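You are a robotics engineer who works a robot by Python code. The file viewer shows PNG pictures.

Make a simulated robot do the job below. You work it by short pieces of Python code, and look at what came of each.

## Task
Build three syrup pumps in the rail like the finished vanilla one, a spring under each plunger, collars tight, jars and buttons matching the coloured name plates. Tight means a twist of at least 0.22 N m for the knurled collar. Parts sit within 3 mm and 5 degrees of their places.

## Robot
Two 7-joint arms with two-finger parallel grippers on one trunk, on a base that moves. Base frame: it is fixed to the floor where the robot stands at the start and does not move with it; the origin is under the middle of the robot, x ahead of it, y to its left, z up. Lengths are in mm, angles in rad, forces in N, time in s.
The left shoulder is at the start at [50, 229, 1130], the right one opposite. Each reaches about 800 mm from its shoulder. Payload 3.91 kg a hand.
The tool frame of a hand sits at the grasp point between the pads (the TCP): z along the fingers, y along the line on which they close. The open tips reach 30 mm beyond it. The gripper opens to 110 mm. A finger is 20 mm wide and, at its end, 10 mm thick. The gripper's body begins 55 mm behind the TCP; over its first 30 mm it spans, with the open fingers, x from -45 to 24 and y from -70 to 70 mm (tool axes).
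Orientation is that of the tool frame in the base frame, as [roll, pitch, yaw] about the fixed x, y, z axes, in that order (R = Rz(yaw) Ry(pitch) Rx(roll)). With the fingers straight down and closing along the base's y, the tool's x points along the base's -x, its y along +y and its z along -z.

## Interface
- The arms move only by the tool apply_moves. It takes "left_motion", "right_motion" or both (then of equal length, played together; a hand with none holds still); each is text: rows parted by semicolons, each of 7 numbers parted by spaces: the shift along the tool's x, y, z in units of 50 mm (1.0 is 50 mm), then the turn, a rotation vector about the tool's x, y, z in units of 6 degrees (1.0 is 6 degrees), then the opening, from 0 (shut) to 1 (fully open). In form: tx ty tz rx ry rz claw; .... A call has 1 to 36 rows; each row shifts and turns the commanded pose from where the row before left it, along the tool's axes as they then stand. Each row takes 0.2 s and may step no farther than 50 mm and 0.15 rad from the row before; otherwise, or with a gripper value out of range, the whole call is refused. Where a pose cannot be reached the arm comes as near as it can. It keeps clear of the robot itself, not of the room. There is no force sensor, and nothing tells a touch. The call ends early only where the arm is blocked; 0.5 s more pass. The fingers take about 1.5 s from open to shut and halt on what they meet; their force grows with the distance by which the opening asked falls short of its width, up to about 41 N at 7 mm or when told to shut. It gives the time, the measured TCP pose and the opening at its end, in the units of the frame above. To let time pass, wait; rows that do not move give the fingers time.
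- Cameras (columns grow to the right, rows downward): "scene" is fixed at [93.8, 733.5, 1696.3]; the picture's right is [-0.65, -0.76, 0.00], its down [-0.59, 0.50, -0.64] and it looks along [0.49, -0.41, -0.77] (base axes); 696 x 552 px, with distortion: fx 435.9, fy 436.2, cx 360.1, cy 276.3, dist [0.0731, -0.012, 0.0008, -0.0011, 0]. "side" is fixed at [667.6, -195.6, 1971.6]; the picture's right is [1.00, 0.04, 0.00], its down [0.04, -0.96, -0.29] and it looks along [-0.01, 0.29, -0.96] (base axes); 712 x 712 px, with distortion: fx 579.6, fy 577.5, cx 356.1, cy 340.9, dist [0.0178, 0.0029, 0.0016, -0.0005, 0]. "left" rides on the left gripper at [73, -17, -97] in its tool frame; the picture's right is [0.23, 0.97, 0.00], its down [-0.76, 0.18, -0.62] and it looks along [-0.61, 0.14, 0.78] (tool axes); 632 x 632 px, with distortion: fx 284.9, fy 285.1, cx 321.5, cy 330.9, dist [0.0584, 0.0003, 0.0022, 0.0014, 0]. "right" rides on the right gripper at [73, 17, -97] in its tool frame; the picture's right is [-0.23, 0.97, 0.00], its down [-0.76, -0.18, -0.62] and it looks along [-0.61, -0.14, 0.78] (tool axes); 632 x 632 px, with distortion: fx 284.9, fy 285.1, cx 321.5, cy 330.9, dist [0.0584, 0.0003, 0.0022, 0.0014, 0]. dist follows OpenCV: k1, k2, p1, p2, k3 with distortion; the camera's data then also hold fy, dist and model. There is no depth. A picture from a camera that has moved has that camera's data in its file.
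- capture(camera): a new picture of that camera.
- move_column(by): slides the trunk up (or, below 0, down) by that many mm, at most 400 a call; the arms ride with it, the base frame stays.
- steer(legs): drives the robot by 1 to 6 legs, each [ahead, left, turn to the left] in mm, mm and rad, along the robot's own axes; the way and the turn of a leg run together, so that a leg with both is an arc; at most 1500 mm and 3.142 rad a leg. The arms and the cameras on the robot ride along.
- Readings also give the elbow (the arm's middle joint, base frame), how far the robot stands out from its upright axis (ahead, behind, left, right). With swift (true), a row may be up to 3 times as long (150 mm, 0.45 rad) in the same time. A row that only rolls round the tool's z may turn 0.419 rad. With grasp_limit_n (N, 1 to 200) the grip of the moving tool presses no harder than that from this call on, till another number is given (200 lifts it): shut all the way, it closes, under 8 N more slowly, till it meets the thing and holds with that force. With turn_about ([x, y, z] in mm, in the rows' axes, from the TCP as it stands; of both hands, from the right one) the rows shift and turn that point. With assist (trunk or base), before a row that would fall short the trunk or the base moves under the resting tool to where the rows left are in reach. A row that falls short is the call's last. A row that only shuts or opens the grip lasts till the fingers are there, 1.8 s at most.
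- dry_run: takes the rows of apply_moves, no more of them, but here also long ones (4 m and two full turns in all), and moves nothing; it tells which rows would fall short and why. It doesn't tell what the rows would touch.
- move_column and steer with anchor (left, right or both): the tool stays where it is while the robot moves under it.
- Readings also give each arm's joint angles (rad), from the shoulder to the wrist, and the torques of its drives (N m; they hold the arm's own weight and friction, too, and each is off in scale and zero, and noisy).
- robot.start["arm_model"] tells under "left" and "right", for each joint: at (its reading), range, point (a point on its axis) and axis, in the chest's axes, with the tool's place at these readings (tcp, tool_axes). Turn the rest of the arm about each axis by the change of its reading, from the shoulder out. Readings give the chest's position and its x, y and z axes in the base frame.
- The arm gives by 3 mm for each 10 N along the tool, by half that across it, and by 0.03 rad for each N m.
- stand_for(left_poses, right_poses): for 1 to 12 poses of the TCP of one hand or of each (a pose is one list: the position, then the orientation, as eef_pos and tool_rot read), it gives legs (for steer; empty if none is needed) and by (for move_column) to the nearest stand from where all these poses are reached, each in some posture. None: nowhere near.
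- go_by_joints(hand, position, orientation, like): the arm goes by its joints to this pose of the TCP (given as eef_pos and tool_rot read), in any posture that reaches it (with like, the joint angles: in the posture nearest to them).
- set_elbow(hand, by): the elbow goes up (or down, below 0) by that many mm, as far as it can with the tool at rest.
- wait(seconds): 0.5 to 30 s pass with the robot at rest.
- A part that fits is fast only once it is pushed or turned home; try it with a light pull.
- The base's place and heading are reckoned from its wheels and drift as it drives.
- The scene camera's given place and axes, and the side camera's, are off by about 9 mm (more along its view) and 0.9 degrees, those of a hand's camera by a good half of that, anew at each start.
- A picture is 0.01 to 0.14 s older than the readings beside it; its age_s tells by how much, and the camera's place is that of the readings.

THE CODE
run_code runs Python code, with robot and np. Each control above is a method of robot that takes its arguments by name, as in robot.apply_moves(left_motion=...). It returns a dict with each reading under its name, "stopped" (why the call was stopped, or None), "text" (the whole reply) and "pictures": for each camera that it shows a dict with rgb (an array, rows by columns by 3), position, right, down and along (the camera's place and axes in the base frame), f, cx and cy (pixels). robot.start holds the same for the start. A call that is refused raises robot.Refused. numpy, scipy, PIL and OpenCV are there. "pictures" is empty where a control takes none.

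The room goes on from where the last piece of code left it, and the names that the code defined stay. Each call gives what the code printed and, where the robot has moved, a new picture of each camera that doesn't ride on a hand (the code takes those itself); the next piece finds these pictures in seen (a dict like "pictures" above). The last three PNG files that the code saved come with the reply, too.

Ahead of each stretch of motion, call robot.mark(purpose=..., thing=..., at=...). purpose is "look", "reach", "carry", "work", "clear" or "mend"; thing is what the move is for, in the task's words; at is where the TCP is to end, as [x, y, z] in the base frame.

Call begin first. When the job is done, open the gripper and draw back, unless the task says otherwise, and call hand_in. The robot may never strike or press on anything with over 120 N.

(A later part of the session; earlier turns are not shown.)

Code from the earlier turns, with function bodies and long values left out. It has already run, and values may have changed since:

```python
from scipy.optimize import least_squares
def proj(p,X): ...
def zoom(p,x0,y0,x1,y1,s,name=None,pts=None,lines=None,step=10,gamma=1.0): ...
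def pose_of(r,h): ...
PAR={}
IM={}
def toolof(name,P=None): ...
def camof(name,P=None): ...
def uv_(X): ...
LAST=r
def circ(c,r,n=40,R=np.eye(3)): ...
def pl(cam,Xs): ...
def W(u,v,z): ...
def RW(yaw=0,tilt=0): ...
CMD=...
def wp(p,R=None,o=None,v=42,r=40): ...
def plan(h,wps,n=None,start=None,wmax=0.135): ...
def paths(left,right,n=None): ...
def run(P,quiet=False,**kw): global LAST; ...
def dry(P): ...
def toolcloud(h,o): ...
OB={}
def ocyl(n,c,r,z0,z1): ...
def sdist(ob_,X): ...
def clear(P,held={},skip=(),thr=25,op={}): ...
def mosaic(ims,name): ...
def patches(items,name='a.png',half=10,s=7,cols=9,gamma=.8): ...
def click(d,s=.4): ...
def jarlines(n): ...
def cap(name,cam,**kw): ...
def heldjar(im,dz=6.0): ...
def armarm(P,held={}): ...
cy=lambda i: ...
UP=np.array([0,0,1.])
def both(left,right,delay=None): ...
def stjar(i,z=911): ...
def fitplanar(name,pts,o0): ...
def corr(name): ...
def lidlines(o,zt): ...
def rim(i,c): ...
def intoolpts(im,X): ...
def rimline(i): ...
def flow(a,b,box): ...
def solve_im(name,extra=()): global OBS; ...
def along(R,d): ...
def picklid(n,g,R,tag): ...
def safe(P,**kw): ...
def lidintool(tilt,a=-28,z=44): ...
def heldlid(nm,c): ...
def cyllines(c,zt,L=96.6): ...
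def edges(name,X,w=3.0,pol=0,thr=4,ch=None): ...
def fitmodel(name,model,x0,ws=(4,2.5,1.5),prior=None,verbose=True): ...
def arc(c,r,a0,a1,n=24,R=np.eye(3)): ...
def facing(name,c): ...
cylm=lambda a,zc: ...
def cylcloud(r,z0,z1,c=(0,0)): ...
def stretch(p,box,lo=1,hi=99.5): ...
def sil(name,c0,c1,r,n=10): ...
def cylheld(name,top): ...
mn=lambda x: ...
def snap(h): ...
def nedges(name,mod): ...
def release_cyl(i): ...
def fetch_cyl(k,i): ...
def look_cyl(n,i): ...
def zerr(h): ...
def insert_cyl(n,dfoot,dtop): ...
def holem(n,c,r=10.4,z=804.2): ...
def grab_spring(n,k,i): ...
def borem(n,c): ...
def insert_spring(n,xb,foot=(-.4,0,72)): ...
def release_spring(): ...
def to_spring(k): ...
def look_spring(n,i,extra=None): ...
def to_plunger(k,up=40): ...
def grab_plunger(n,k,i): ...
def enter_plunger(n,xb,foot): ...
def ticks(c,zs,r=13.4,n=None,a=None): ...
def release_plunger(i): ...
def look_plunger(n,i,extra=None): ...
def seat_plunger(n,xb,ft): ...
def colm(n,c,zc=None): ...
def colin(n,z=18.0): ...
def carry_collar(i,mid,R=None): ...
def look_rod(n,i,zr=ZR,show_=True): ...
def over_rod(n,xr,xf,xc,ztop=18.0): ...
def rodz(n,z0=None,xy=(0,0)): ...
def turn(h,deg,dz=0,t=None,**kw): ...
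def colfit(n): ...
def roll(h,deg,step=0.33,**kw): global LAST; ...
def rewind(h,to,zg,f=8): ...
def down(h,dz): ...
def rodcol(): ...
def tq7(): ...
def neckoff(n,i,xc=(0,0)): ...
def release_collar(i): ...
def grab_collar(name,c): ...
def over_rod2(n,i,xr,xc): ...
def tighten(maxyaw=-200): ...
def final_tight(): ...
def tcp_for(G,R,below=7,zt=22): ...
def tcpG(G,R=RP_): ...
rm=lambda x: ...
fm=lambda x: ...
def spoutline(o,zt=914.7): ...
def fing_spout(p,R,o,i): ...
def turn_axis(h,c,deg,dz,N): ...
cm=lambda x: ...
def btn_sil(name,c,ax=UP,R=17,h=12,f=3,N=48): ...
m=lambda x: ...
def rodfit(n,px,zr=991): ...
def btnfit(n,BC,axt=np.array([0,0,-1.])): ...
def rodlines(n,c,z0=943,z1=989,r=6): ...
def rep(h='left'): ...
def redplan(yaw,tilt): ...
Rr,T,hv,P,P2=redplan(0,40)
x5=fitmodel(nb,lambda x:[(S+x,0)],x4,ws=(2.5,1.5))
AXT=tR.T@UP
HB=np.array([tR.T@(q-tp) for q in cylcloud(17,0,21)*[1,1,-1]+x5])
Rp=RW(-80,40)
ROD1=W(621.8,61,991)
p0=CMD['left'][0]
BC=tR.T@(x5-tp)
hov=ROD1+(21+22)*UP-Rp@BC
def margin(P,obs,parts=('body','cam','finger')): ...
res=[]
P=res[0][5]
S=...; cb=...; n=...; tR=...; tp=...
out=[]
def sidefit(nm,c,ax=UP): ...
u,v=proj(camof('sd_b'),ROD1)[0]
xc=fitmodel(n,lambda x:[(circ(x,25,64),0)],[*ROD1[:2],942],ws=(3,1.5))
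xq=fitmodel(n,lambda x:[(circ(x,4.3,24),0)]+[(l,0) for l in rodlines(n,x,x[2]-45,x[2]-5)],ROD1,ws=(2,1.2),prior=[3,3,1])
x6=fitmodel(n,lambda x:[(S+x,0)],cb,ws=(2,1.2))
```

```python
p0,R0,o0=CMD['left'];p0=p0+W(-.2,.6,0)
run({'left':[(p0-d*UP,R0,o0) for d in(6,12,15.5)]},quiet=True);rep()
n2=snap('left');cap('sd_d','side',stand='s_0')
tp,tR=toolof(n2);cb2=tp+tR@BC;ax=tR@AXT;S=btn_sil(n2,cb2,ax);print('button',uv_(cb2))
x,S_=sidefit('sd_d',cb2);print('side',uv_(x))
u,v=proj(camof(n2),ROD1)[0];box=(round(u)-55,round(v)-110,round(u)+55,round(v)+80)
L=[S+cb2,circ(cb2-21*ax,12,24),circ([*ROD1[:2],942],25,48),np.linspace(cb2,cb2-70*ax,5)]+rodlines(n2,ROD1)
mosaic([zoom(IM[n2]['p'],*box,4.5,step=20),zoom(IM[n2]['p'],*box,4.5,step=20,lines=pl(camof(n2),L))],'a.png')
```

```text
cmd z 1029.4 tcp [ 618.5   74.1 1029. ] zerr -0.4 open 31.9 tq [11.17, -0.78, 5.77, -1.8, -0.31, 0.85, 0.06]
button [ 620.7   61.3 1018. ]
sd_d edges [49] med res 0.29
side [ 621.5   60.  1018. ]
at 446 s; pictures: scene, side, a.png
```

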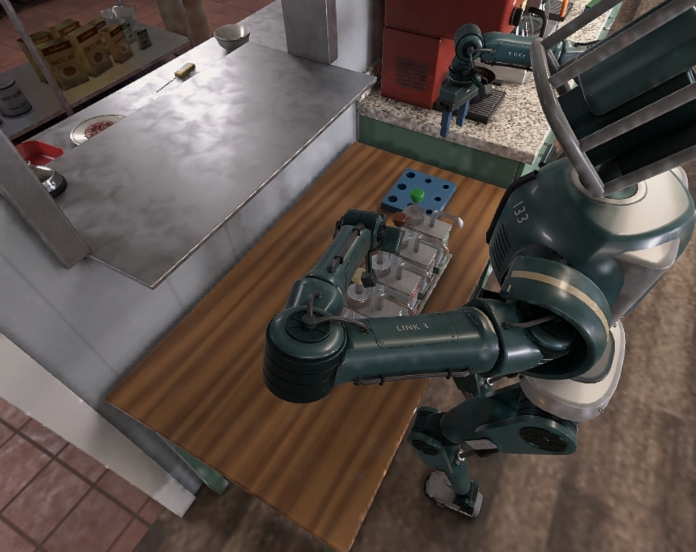

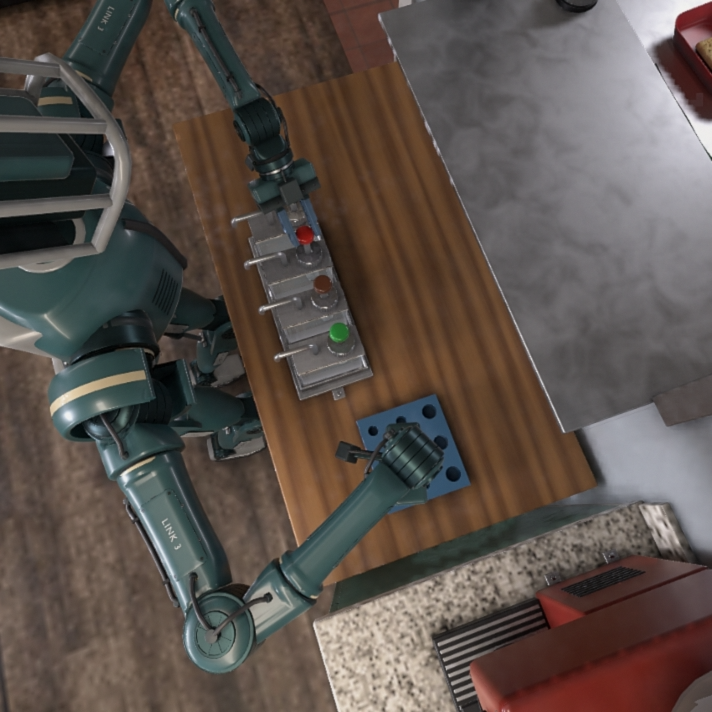

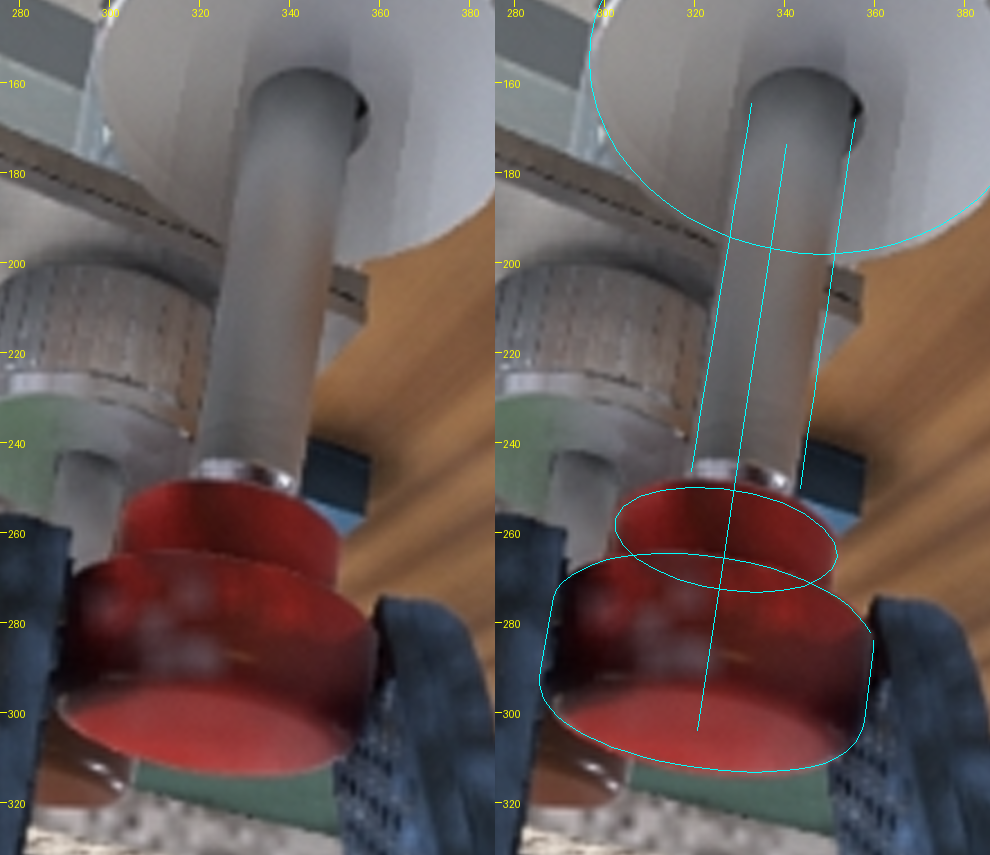

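```python
robot.mark(purpose="work",thing="red button",at=(ROD1+11*UP-Rp@BC).tolist())
p0,R0,o0=CMD['left'];p0=p0+W(.5,.3,0)
fw=R0[:,2]*[1,1,0];fw/=np.linalg.norm(fw)
def top(): p,R=pose_of(LAST,'left');return uv_(p+R@BC)
run({'left':[(p0-d*UP,R0,o0) for d in(3,6,9,11.5)]},quiet=True);rep();print('top',top())
ims=[snap('left')]
if top()[2]<1009:
    p1=CMD['left'][0];run({'left':[(p1-d*UP,R0,o0) for d in(3,5.5)]},quiet=True);rep();print('top',top());ims.append(snap('left'))
    if top()[2]<1004.5:
        p2=CMD['left'][0];run({'left':[(p2-d*UP+.3*d*fw,R0,o0) for d in(3,6,6)]},quiet=True);rep();print('top',top());ims.append(snap('left'))
for k in ims: print(k,'button',flow(n2,k,(300,252,350,310)))
mosaic([zoom(IM[k]['p'],*box,3.5,step=20) for k in ims],'a.png')
```

```text
cmd z 1017.9 tcp [ 619.1   73.8 1016.9] zerr -1.0 open 31.9 tq [10.73, -1.38, 5.63, -1.69, -0.33, 0.88, 0.04]
top [ 621.4   61.2 1006. ]
cmd z 1012.4 tcp [ 620.7   73.6 1014.7] zerr 2.3 open 31.9 tq [8.91, -1.05, 3.52, -1.01, -0.25, 0.1, 0.05]
top [ 623.    60.8 1003.9]
cmd z 1006.4 tcp [ 619.8   71.2 1013.5] zerr 7.1 open 31.9 tq [4.6, -1.79, -0.62, -1.46, -0.26, -1.51, -0.02]
top [ 622.2   58.4 1002.8]
L_139 button [-0.24, 0.28, 0.94]
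L_140 button [-0.21, 0.28, 0.93]
L_141 button [-0.76, 1.02, 0.86]
at 449 s; pictures: scene, side, a.png
```

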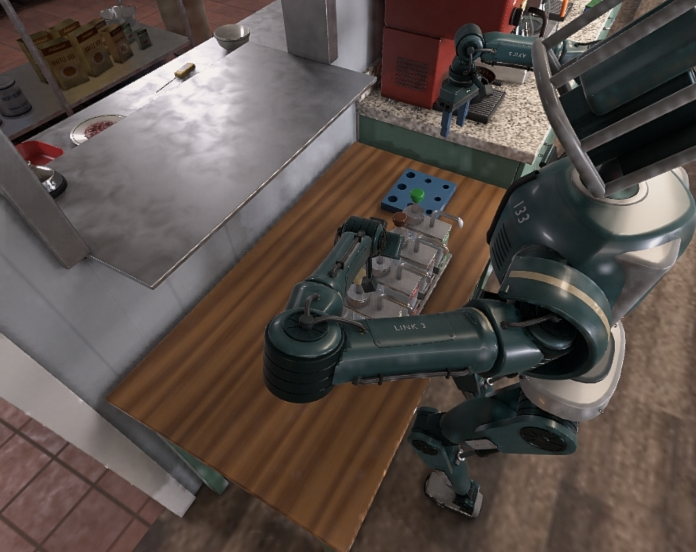

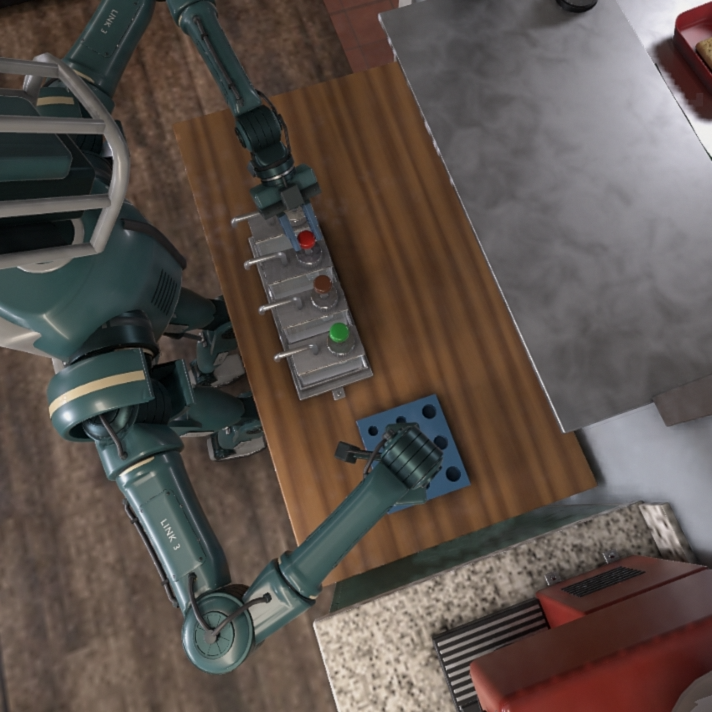

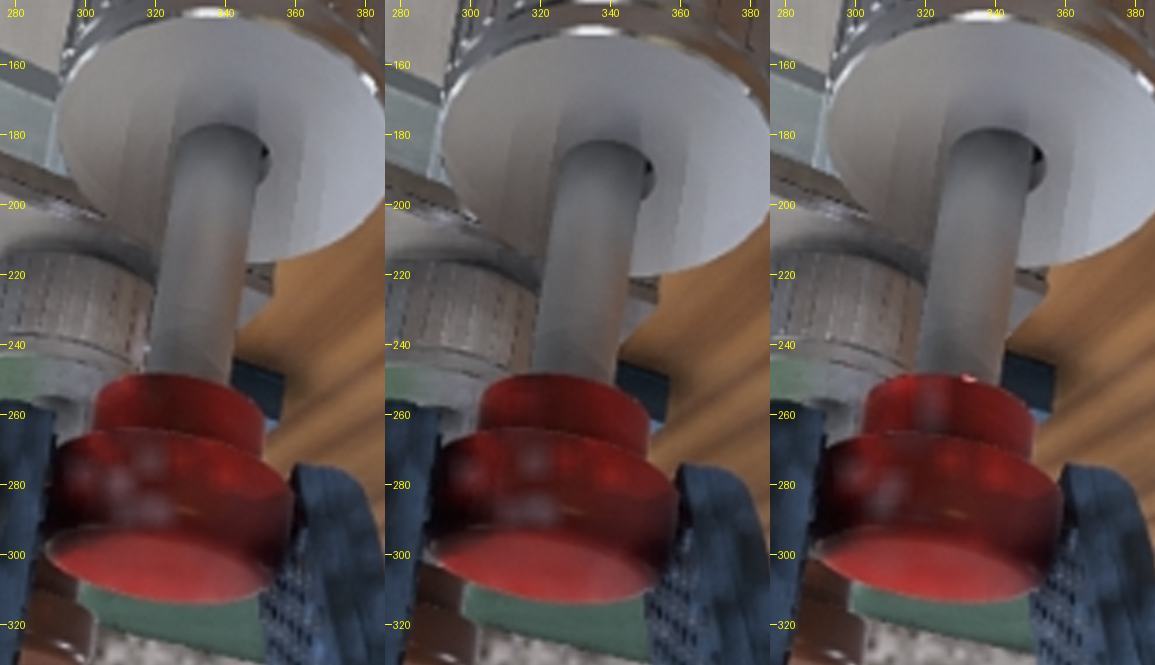

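```python
run({'left':[(np.r_[p2[:2],z],R0,o0) for z in(1012.5,1020,1027,1032,1035)]},quiet=True);rep();print('top',top());ims.append(snap('left'))
k=ims[-1];print(k,'button',flow(n2,k,(300,252,350,310)))
bb=(300,130,380,290)
mosaic([zoom(IM[k]['p'],*bb,6,step=20) for k in [n2,ims[-1]]],'a.png')
```

```text
cmd z 1035.0 tcp [ 619.6   72.9 1032.9] zerr -2.1 open 31.9 tq [12.41, -0.49, 6.84, -2.15, -0.15, 1.05, 0.0]
top [ 621.8   60.2 1021.9]
L_142 button [0.16, 0.65, 0.85]
at 450 s; pictures: scene, side, a.png
```

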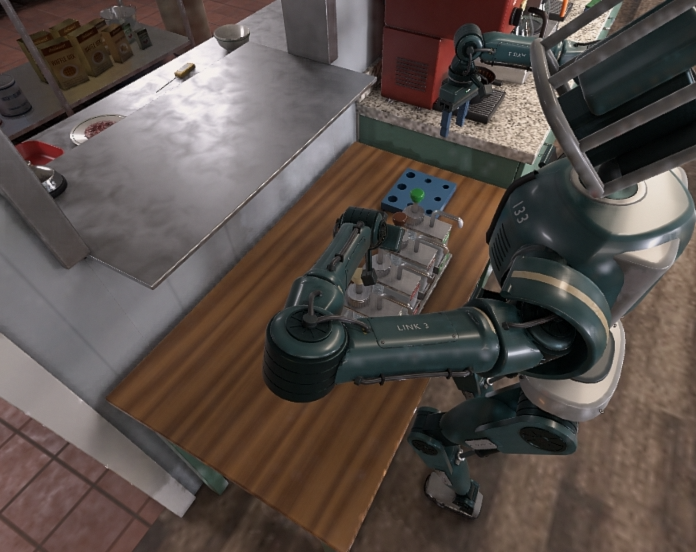

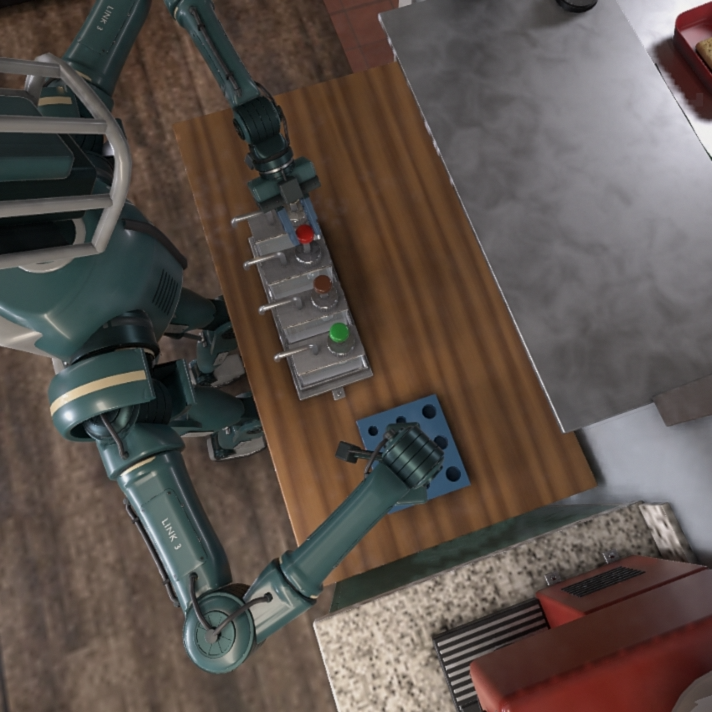

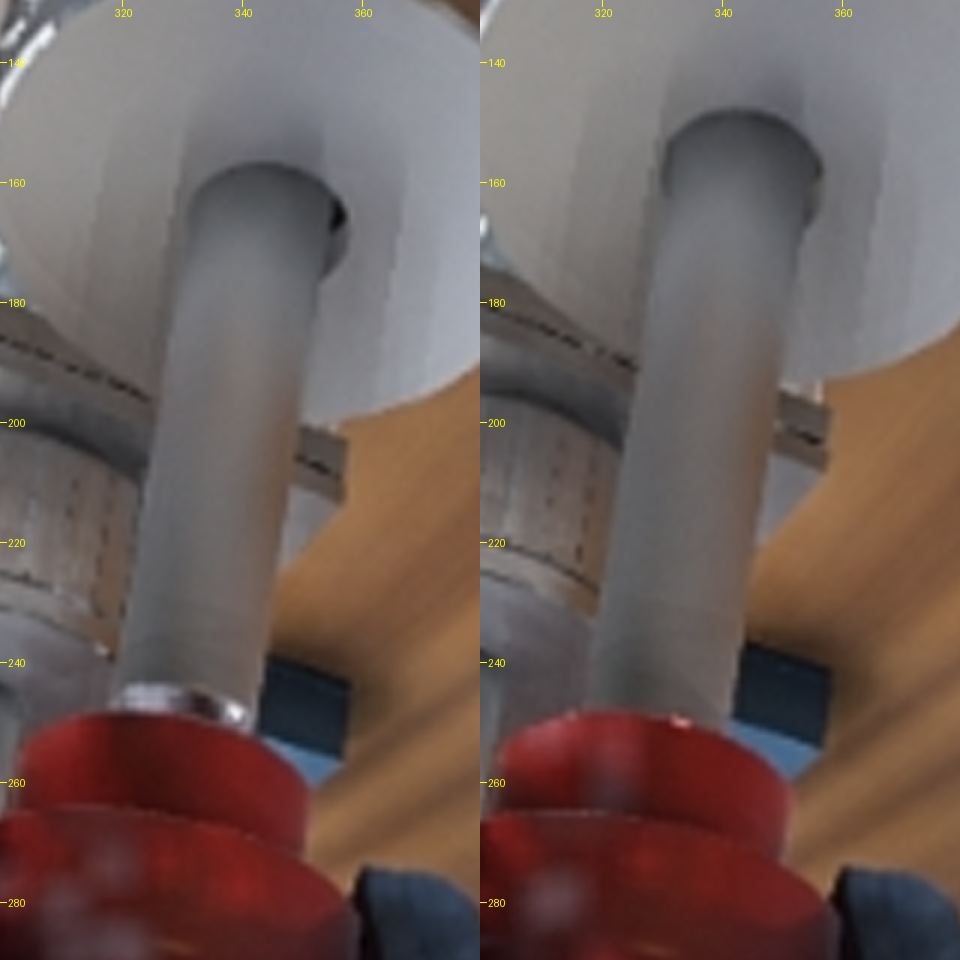

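```python
run({'left':[(np.r_[p2[:2],z],R0,o0) for z in(1030,1023,1017,1014,1012.4)]},quiet=True);rep();print('top',top());ims.append(snap('left'))
print('collar vs first seat',flow('L_140',ims[-1],(300,150,380,200)))
ocyl('btn1',W(622,60.6,0),17,982,1003)
p0,R0,o0=CMD['left'];st=(p0+2*UP,R0,52)
END=W(640,300,1100)
P={'left':plan('left',[wp(p0+50*UP-R0[:,2]*22,None,54,r=25),wp(W(630,200,1100),RW(-85,32),58,r=50),wp(END,RW(-88,25),60)],start=st)}
for p,R,o in P['left']: print(uv_(p),end=' ')
print();clear(P,thr=45);dry(P)
```

```text
cmd z 1012.4 tcp [ 620.    72.9 1014. ] zerr 1.6 open 31.9 tq [9.68, -1.65, 3.75, -1.57, -0.22, 0.04, -0.01]
top [ 622.3   60.1 1003.1]
collar vs first seat [0.52, -3.44, 0.96]
[ 619.3   77.9 1029.7] [ 618.2   83.9 1057.4] [ 619.8  110.1 1083.2] [ 624.3  149.2 1090.5] [ 628.6  188.5 1096.5] [ 632.8  228.2 1099.6] [ 636.4  264.5 1100. ] [ 638.9  288.6 1100. ] [ 640.  300. 1100.] 
left 9 rows; ik err 0.0 joint margin 0.27 q end [2.13, 1.29, -1.91, 1.99, 2.11, -1.4, -0.85] [(8.9, 'btn1', 'finger', 0), (18.0, 'rod1', 'finger', 0), (19.6, 'lidS1_spout', 'finger', 0), (35.6, 'btn0', 'cam', 0)]
{'left': 9} every row is in reach
at 451 s; pictures: scene, side
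```

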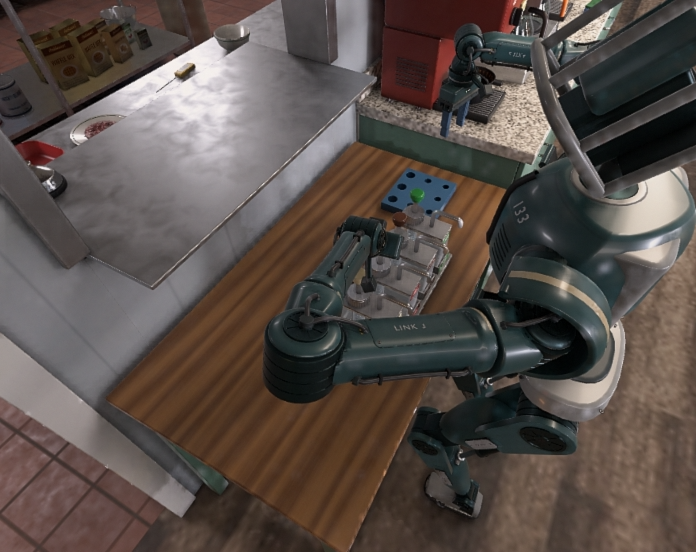

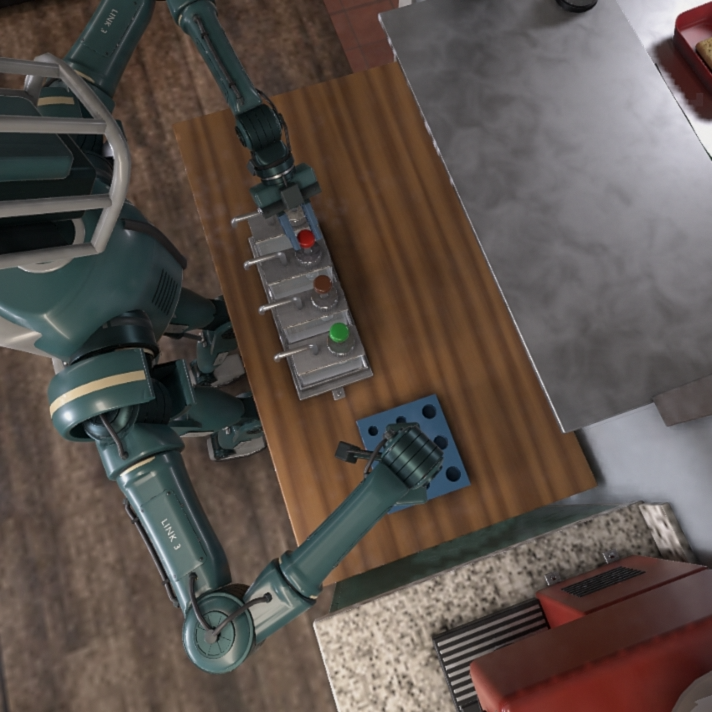

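```python
print('choc collar',flow('L_140',ims[-1],(280,212,312,245)),'rail/table',flow('L_140',ims[-1],(345,215,400,262)),'cherry lid',flow('L_140',ims[-1],(240,60,440,130)))
robot.mark(purpose="clear",thing="red button",at=END.tolist())
run({'left':[st]},quiet=True);rep();na=snap('left')
run(P)
nf=snap('left');cap('sd_e','side',stand='s_0');cap('sc_e','scene',stand='s_0')
mosaic([zoom(IM['sd_e']['p'],220,170,390,410,4,step=20),zoom(IM['sc_e']['p'],315,170,485,380,4.57,step=20)],'a.png')
zoom(IM[nf]['p'],150,60,500,400,3,'b.png',step=20)
```

```text
choc collar [-0.31, -0.55, 0.78] rail/table [0.15, -1.07, 0.97] cherry lid [0.49, -3.76, 0.94]
cmd z 1014.4 tcp [ 618.6   73.9 1012.9] zerr -1.5 open 52.1 tq [11.57, -0.52, 5.52, -1.53, -0.26, 0.74, -0.02]
t 454.5 rows 9 chest [ 251.4   32.8 1179.9]
left uvz [ 638.1  301.  1100.4] err [-1.9  1.   0.4] mrad [1.1 6.9 3.6] open 59.9 q [2.11, 1.3, -1.88, 2.0, 2.11, -1.42, -0.84] tq [9.16, -4.57, 5.73, -2.14, -0.04, 0.5, 0.03]
at 455 s; pictures: scene, side, a.png, b.png
```

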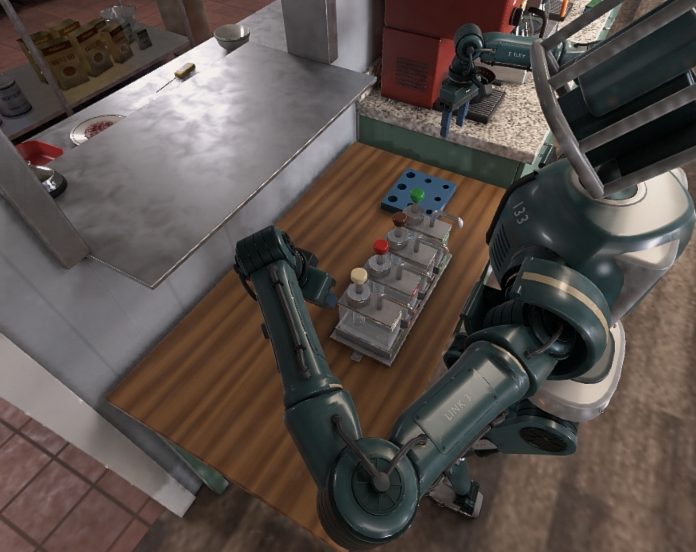

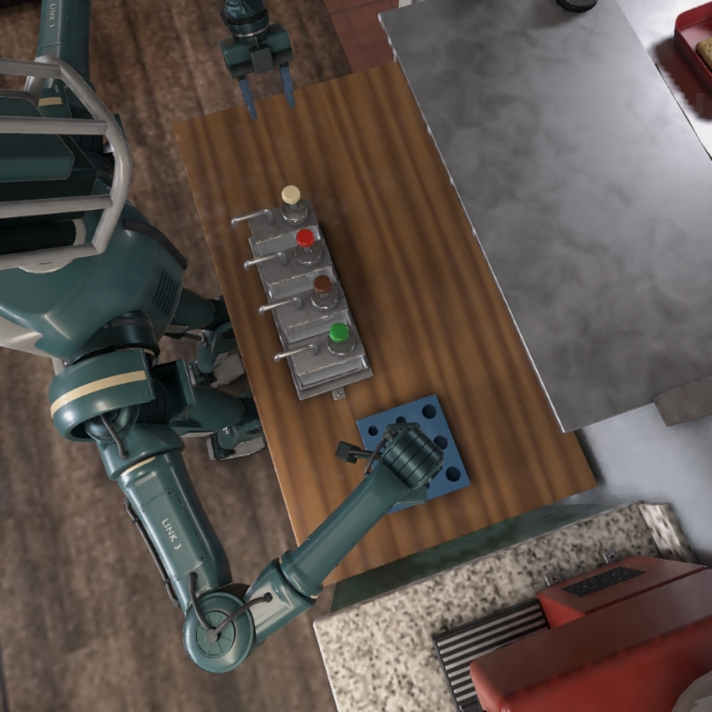

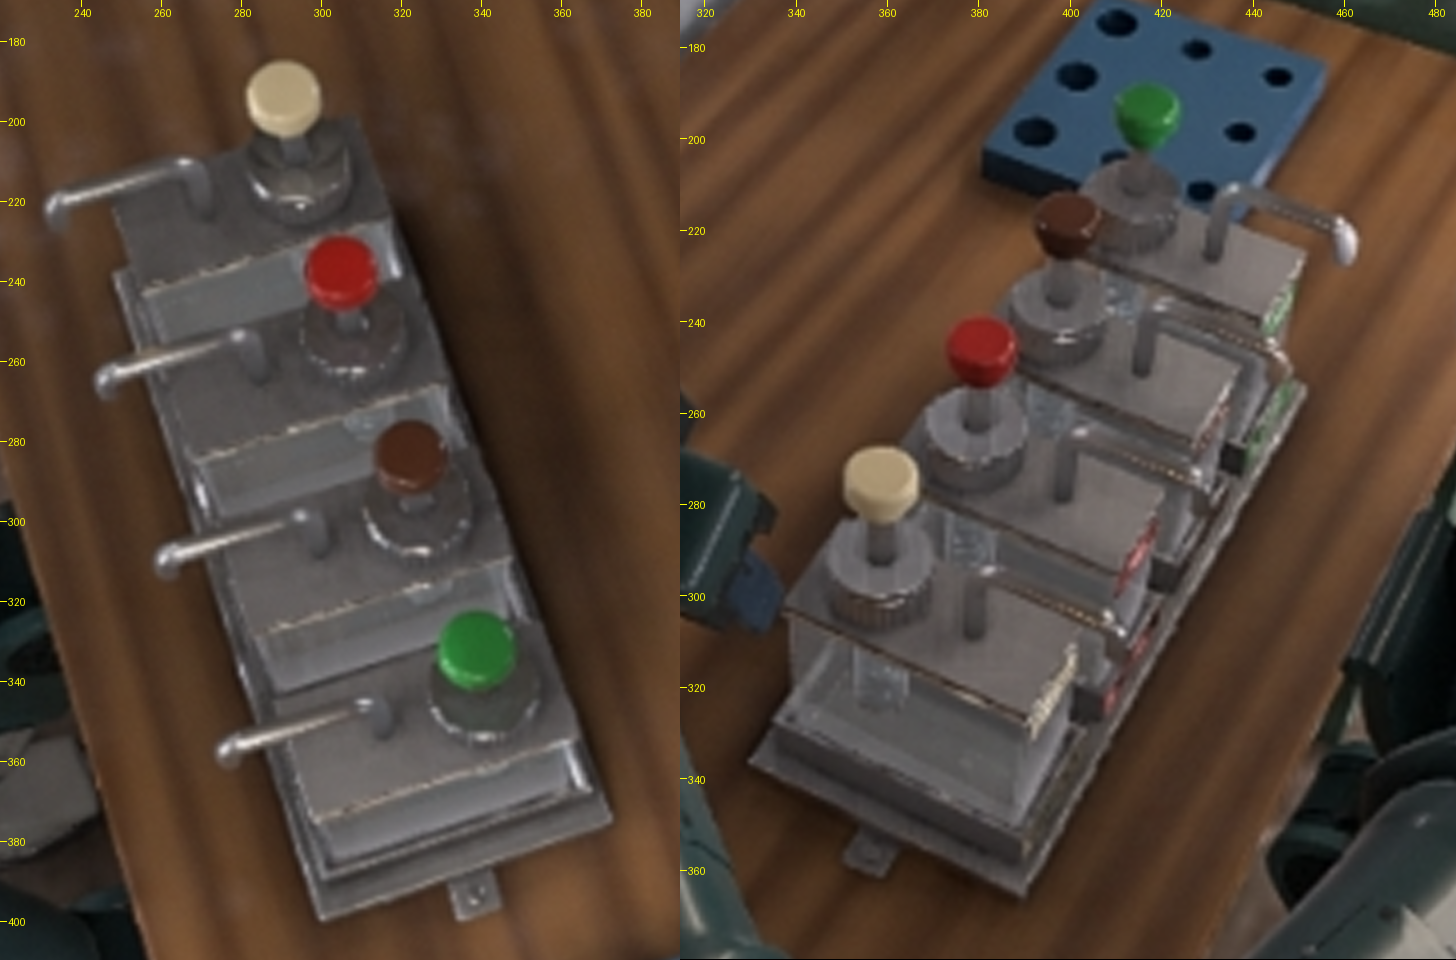

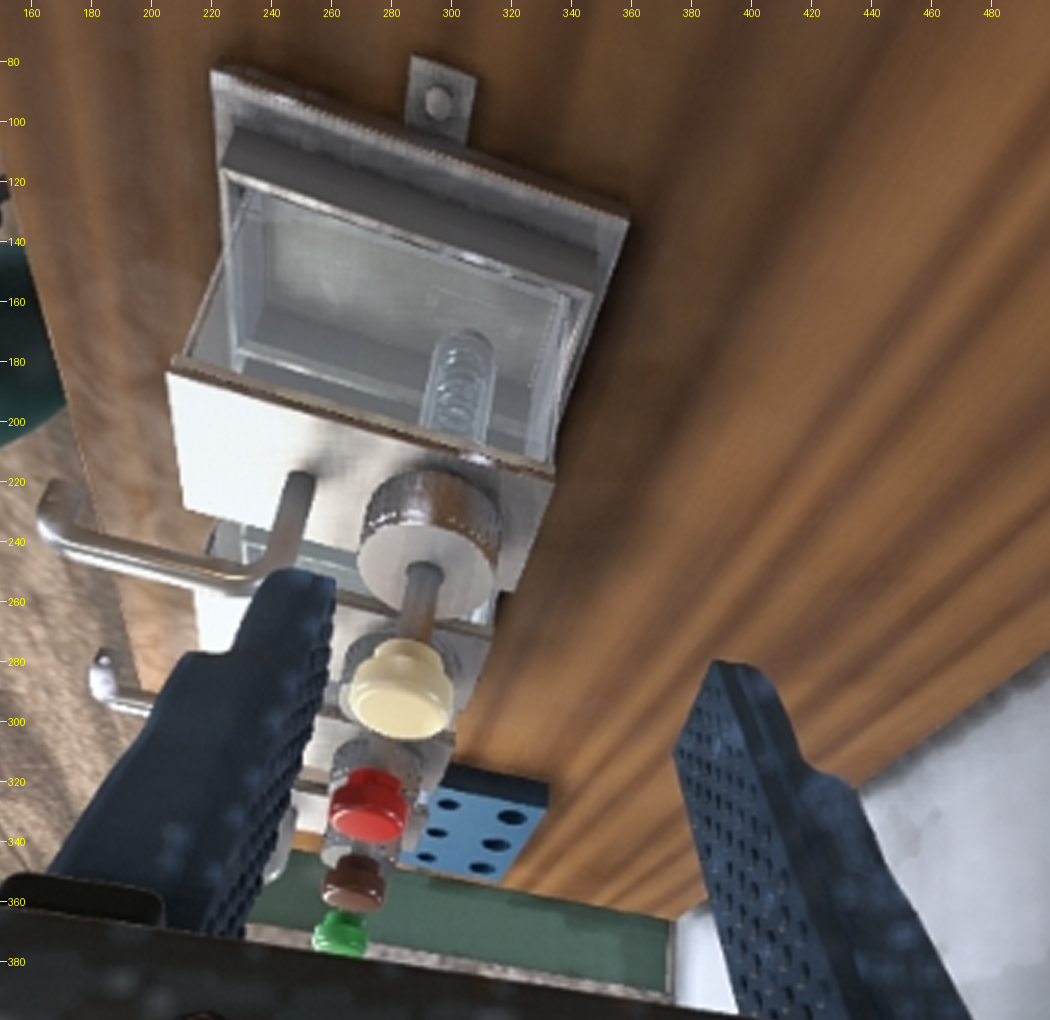

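```python
for nm,b in(('cherry spout',(243,250,292,272)),('cherry lid edge',(275,262,328,288)),('choc spout',(257,294,308,316)),('lime spout',(272,342,320,364)),('van spout',(230,206,276,228))):
    print(nm,flow('sd_b','sd_e',b))
print('L_140 vs released: lid',flow('L_140',na,(240,60,440,130)),'collar',flow('L_140',na,(300,150,380,200)),'table',flow('L_140',na,(345,215,400,262)))
print('n2 vs released')
def joint(names,model,x0,ws=(2.5,1.5)):
    x=np.array(x0,float)
    for w in ws:
        E={nm:[edges(nm,X,w,0) for X in model(nm,x)] for nm in names}
        def f(y):
            r=[]
            for nm in names:
                for X,e in zip(model(nm,y),E[nm]):
                    if e: U=proj(camof(nm),X[[a[0] for a in e]]);r.append(((U-np.array([a[1] for a in e]))*np.array([a[2] for a in e])).sum(1))
            return np.concatenate(r)
        x=least_squares(f,x,loss='cauchy',f_scale=.5).x
    return x
for nm,c in(('vanilla',W(624,156.5,1002.5)),('red',W(622,61,1002.5)),('brown',W(622.5,-36,1002.5)),('green',W(622.5,-132,1002.5))):
    SS={k:btn_sil(k,c) for k in('sd_e','sc_e',nf)}
    print(nm,'fixed cams',uv_(joint(['sd_e','sc_e'],lambda k,x:[SS[k]+x],c)),'all',uv_(joint(['sd_e','sc_e',nf],lambda k,x:[SS[k]+x],c)))
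for k in('L_137','L_140','L_143',na):
    print(k,'collar',uv_(fitmodel(k,lambda x:[(circ([x[0],x[1],941.5],25,64),0)],W(622.5,61,0)[:2],ws=(5,3,1.5),verbose=False).tolist()+[0]))
print('pockets',[uv_(np.r_[PAR['rail'][:2],0]+W(0,s*96,0)) for s in(1.5,.5,-.5,-1.5)],[uv_(np.r_[PAR['sj%d'%i][:2],0]) for i in(1,2,3)])
mosaic([zoom(IM[k]['p'],120,0,560,330,1.6,step=40) for k in('L_140',na)],'a.png')
```

```text
cherry spout [-0.07, 0.03, 0.97]
cherry lid edge [0.3, -0.51, 0.91]
choc spout [0.02, -0.02, 0.99]
lime spout [-0.0, 0.0, 1.0]
van spout [-0.03, -0.05, 0.98]
L_140 vs released: lid [0.58, -0.37, 0.95] collar [0.73, -0.71, 0.98] table [0.39, 0.29, 0.99]
n2 vs released
vanilla fixed cams [ 623.6  156.3 1004.5] all [ 623.5  156.6 1003.8]
red fixed cams [ 621.2   61.5 1002.6] all [ 620.8   61.4 1003.1]
brown fixed cams [ 623.2  -36.8 1003.8] all [ 622.8  -36.5 1003.4]
green fixed cams [ 622.3 -132.1 1001.8] all [ 621.9 -132.1 1002.1]
L_137 collar [622.7  60.1   0. ]
L_140 collar [622.4  62.    0. ]
L_143 collar [622.9  60.    0. ]
L_144 collar [621.8  60.8   0. ]
pockets [array([595.7, 156.4,   0. ]), array([595.7,  60.4,   0. ]), array([595.7, -35.6,   0. ]), array([ 595.7, -131.6,    0. ])] [array([595.8,  60.1,   0. ]), array([595.4, -36.4,   0. ]), array([ 596.1, -131.4,    0. ])]
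at 455 s; pictures: a.png
```

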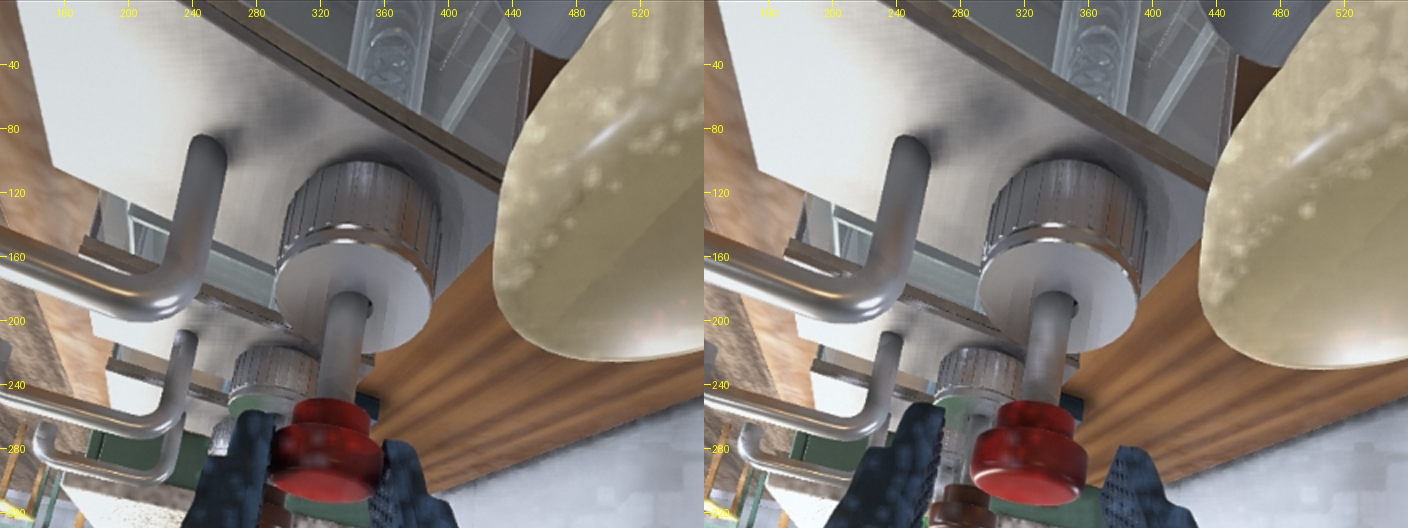

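Request:
hand_in()

```text
Handed in.
```

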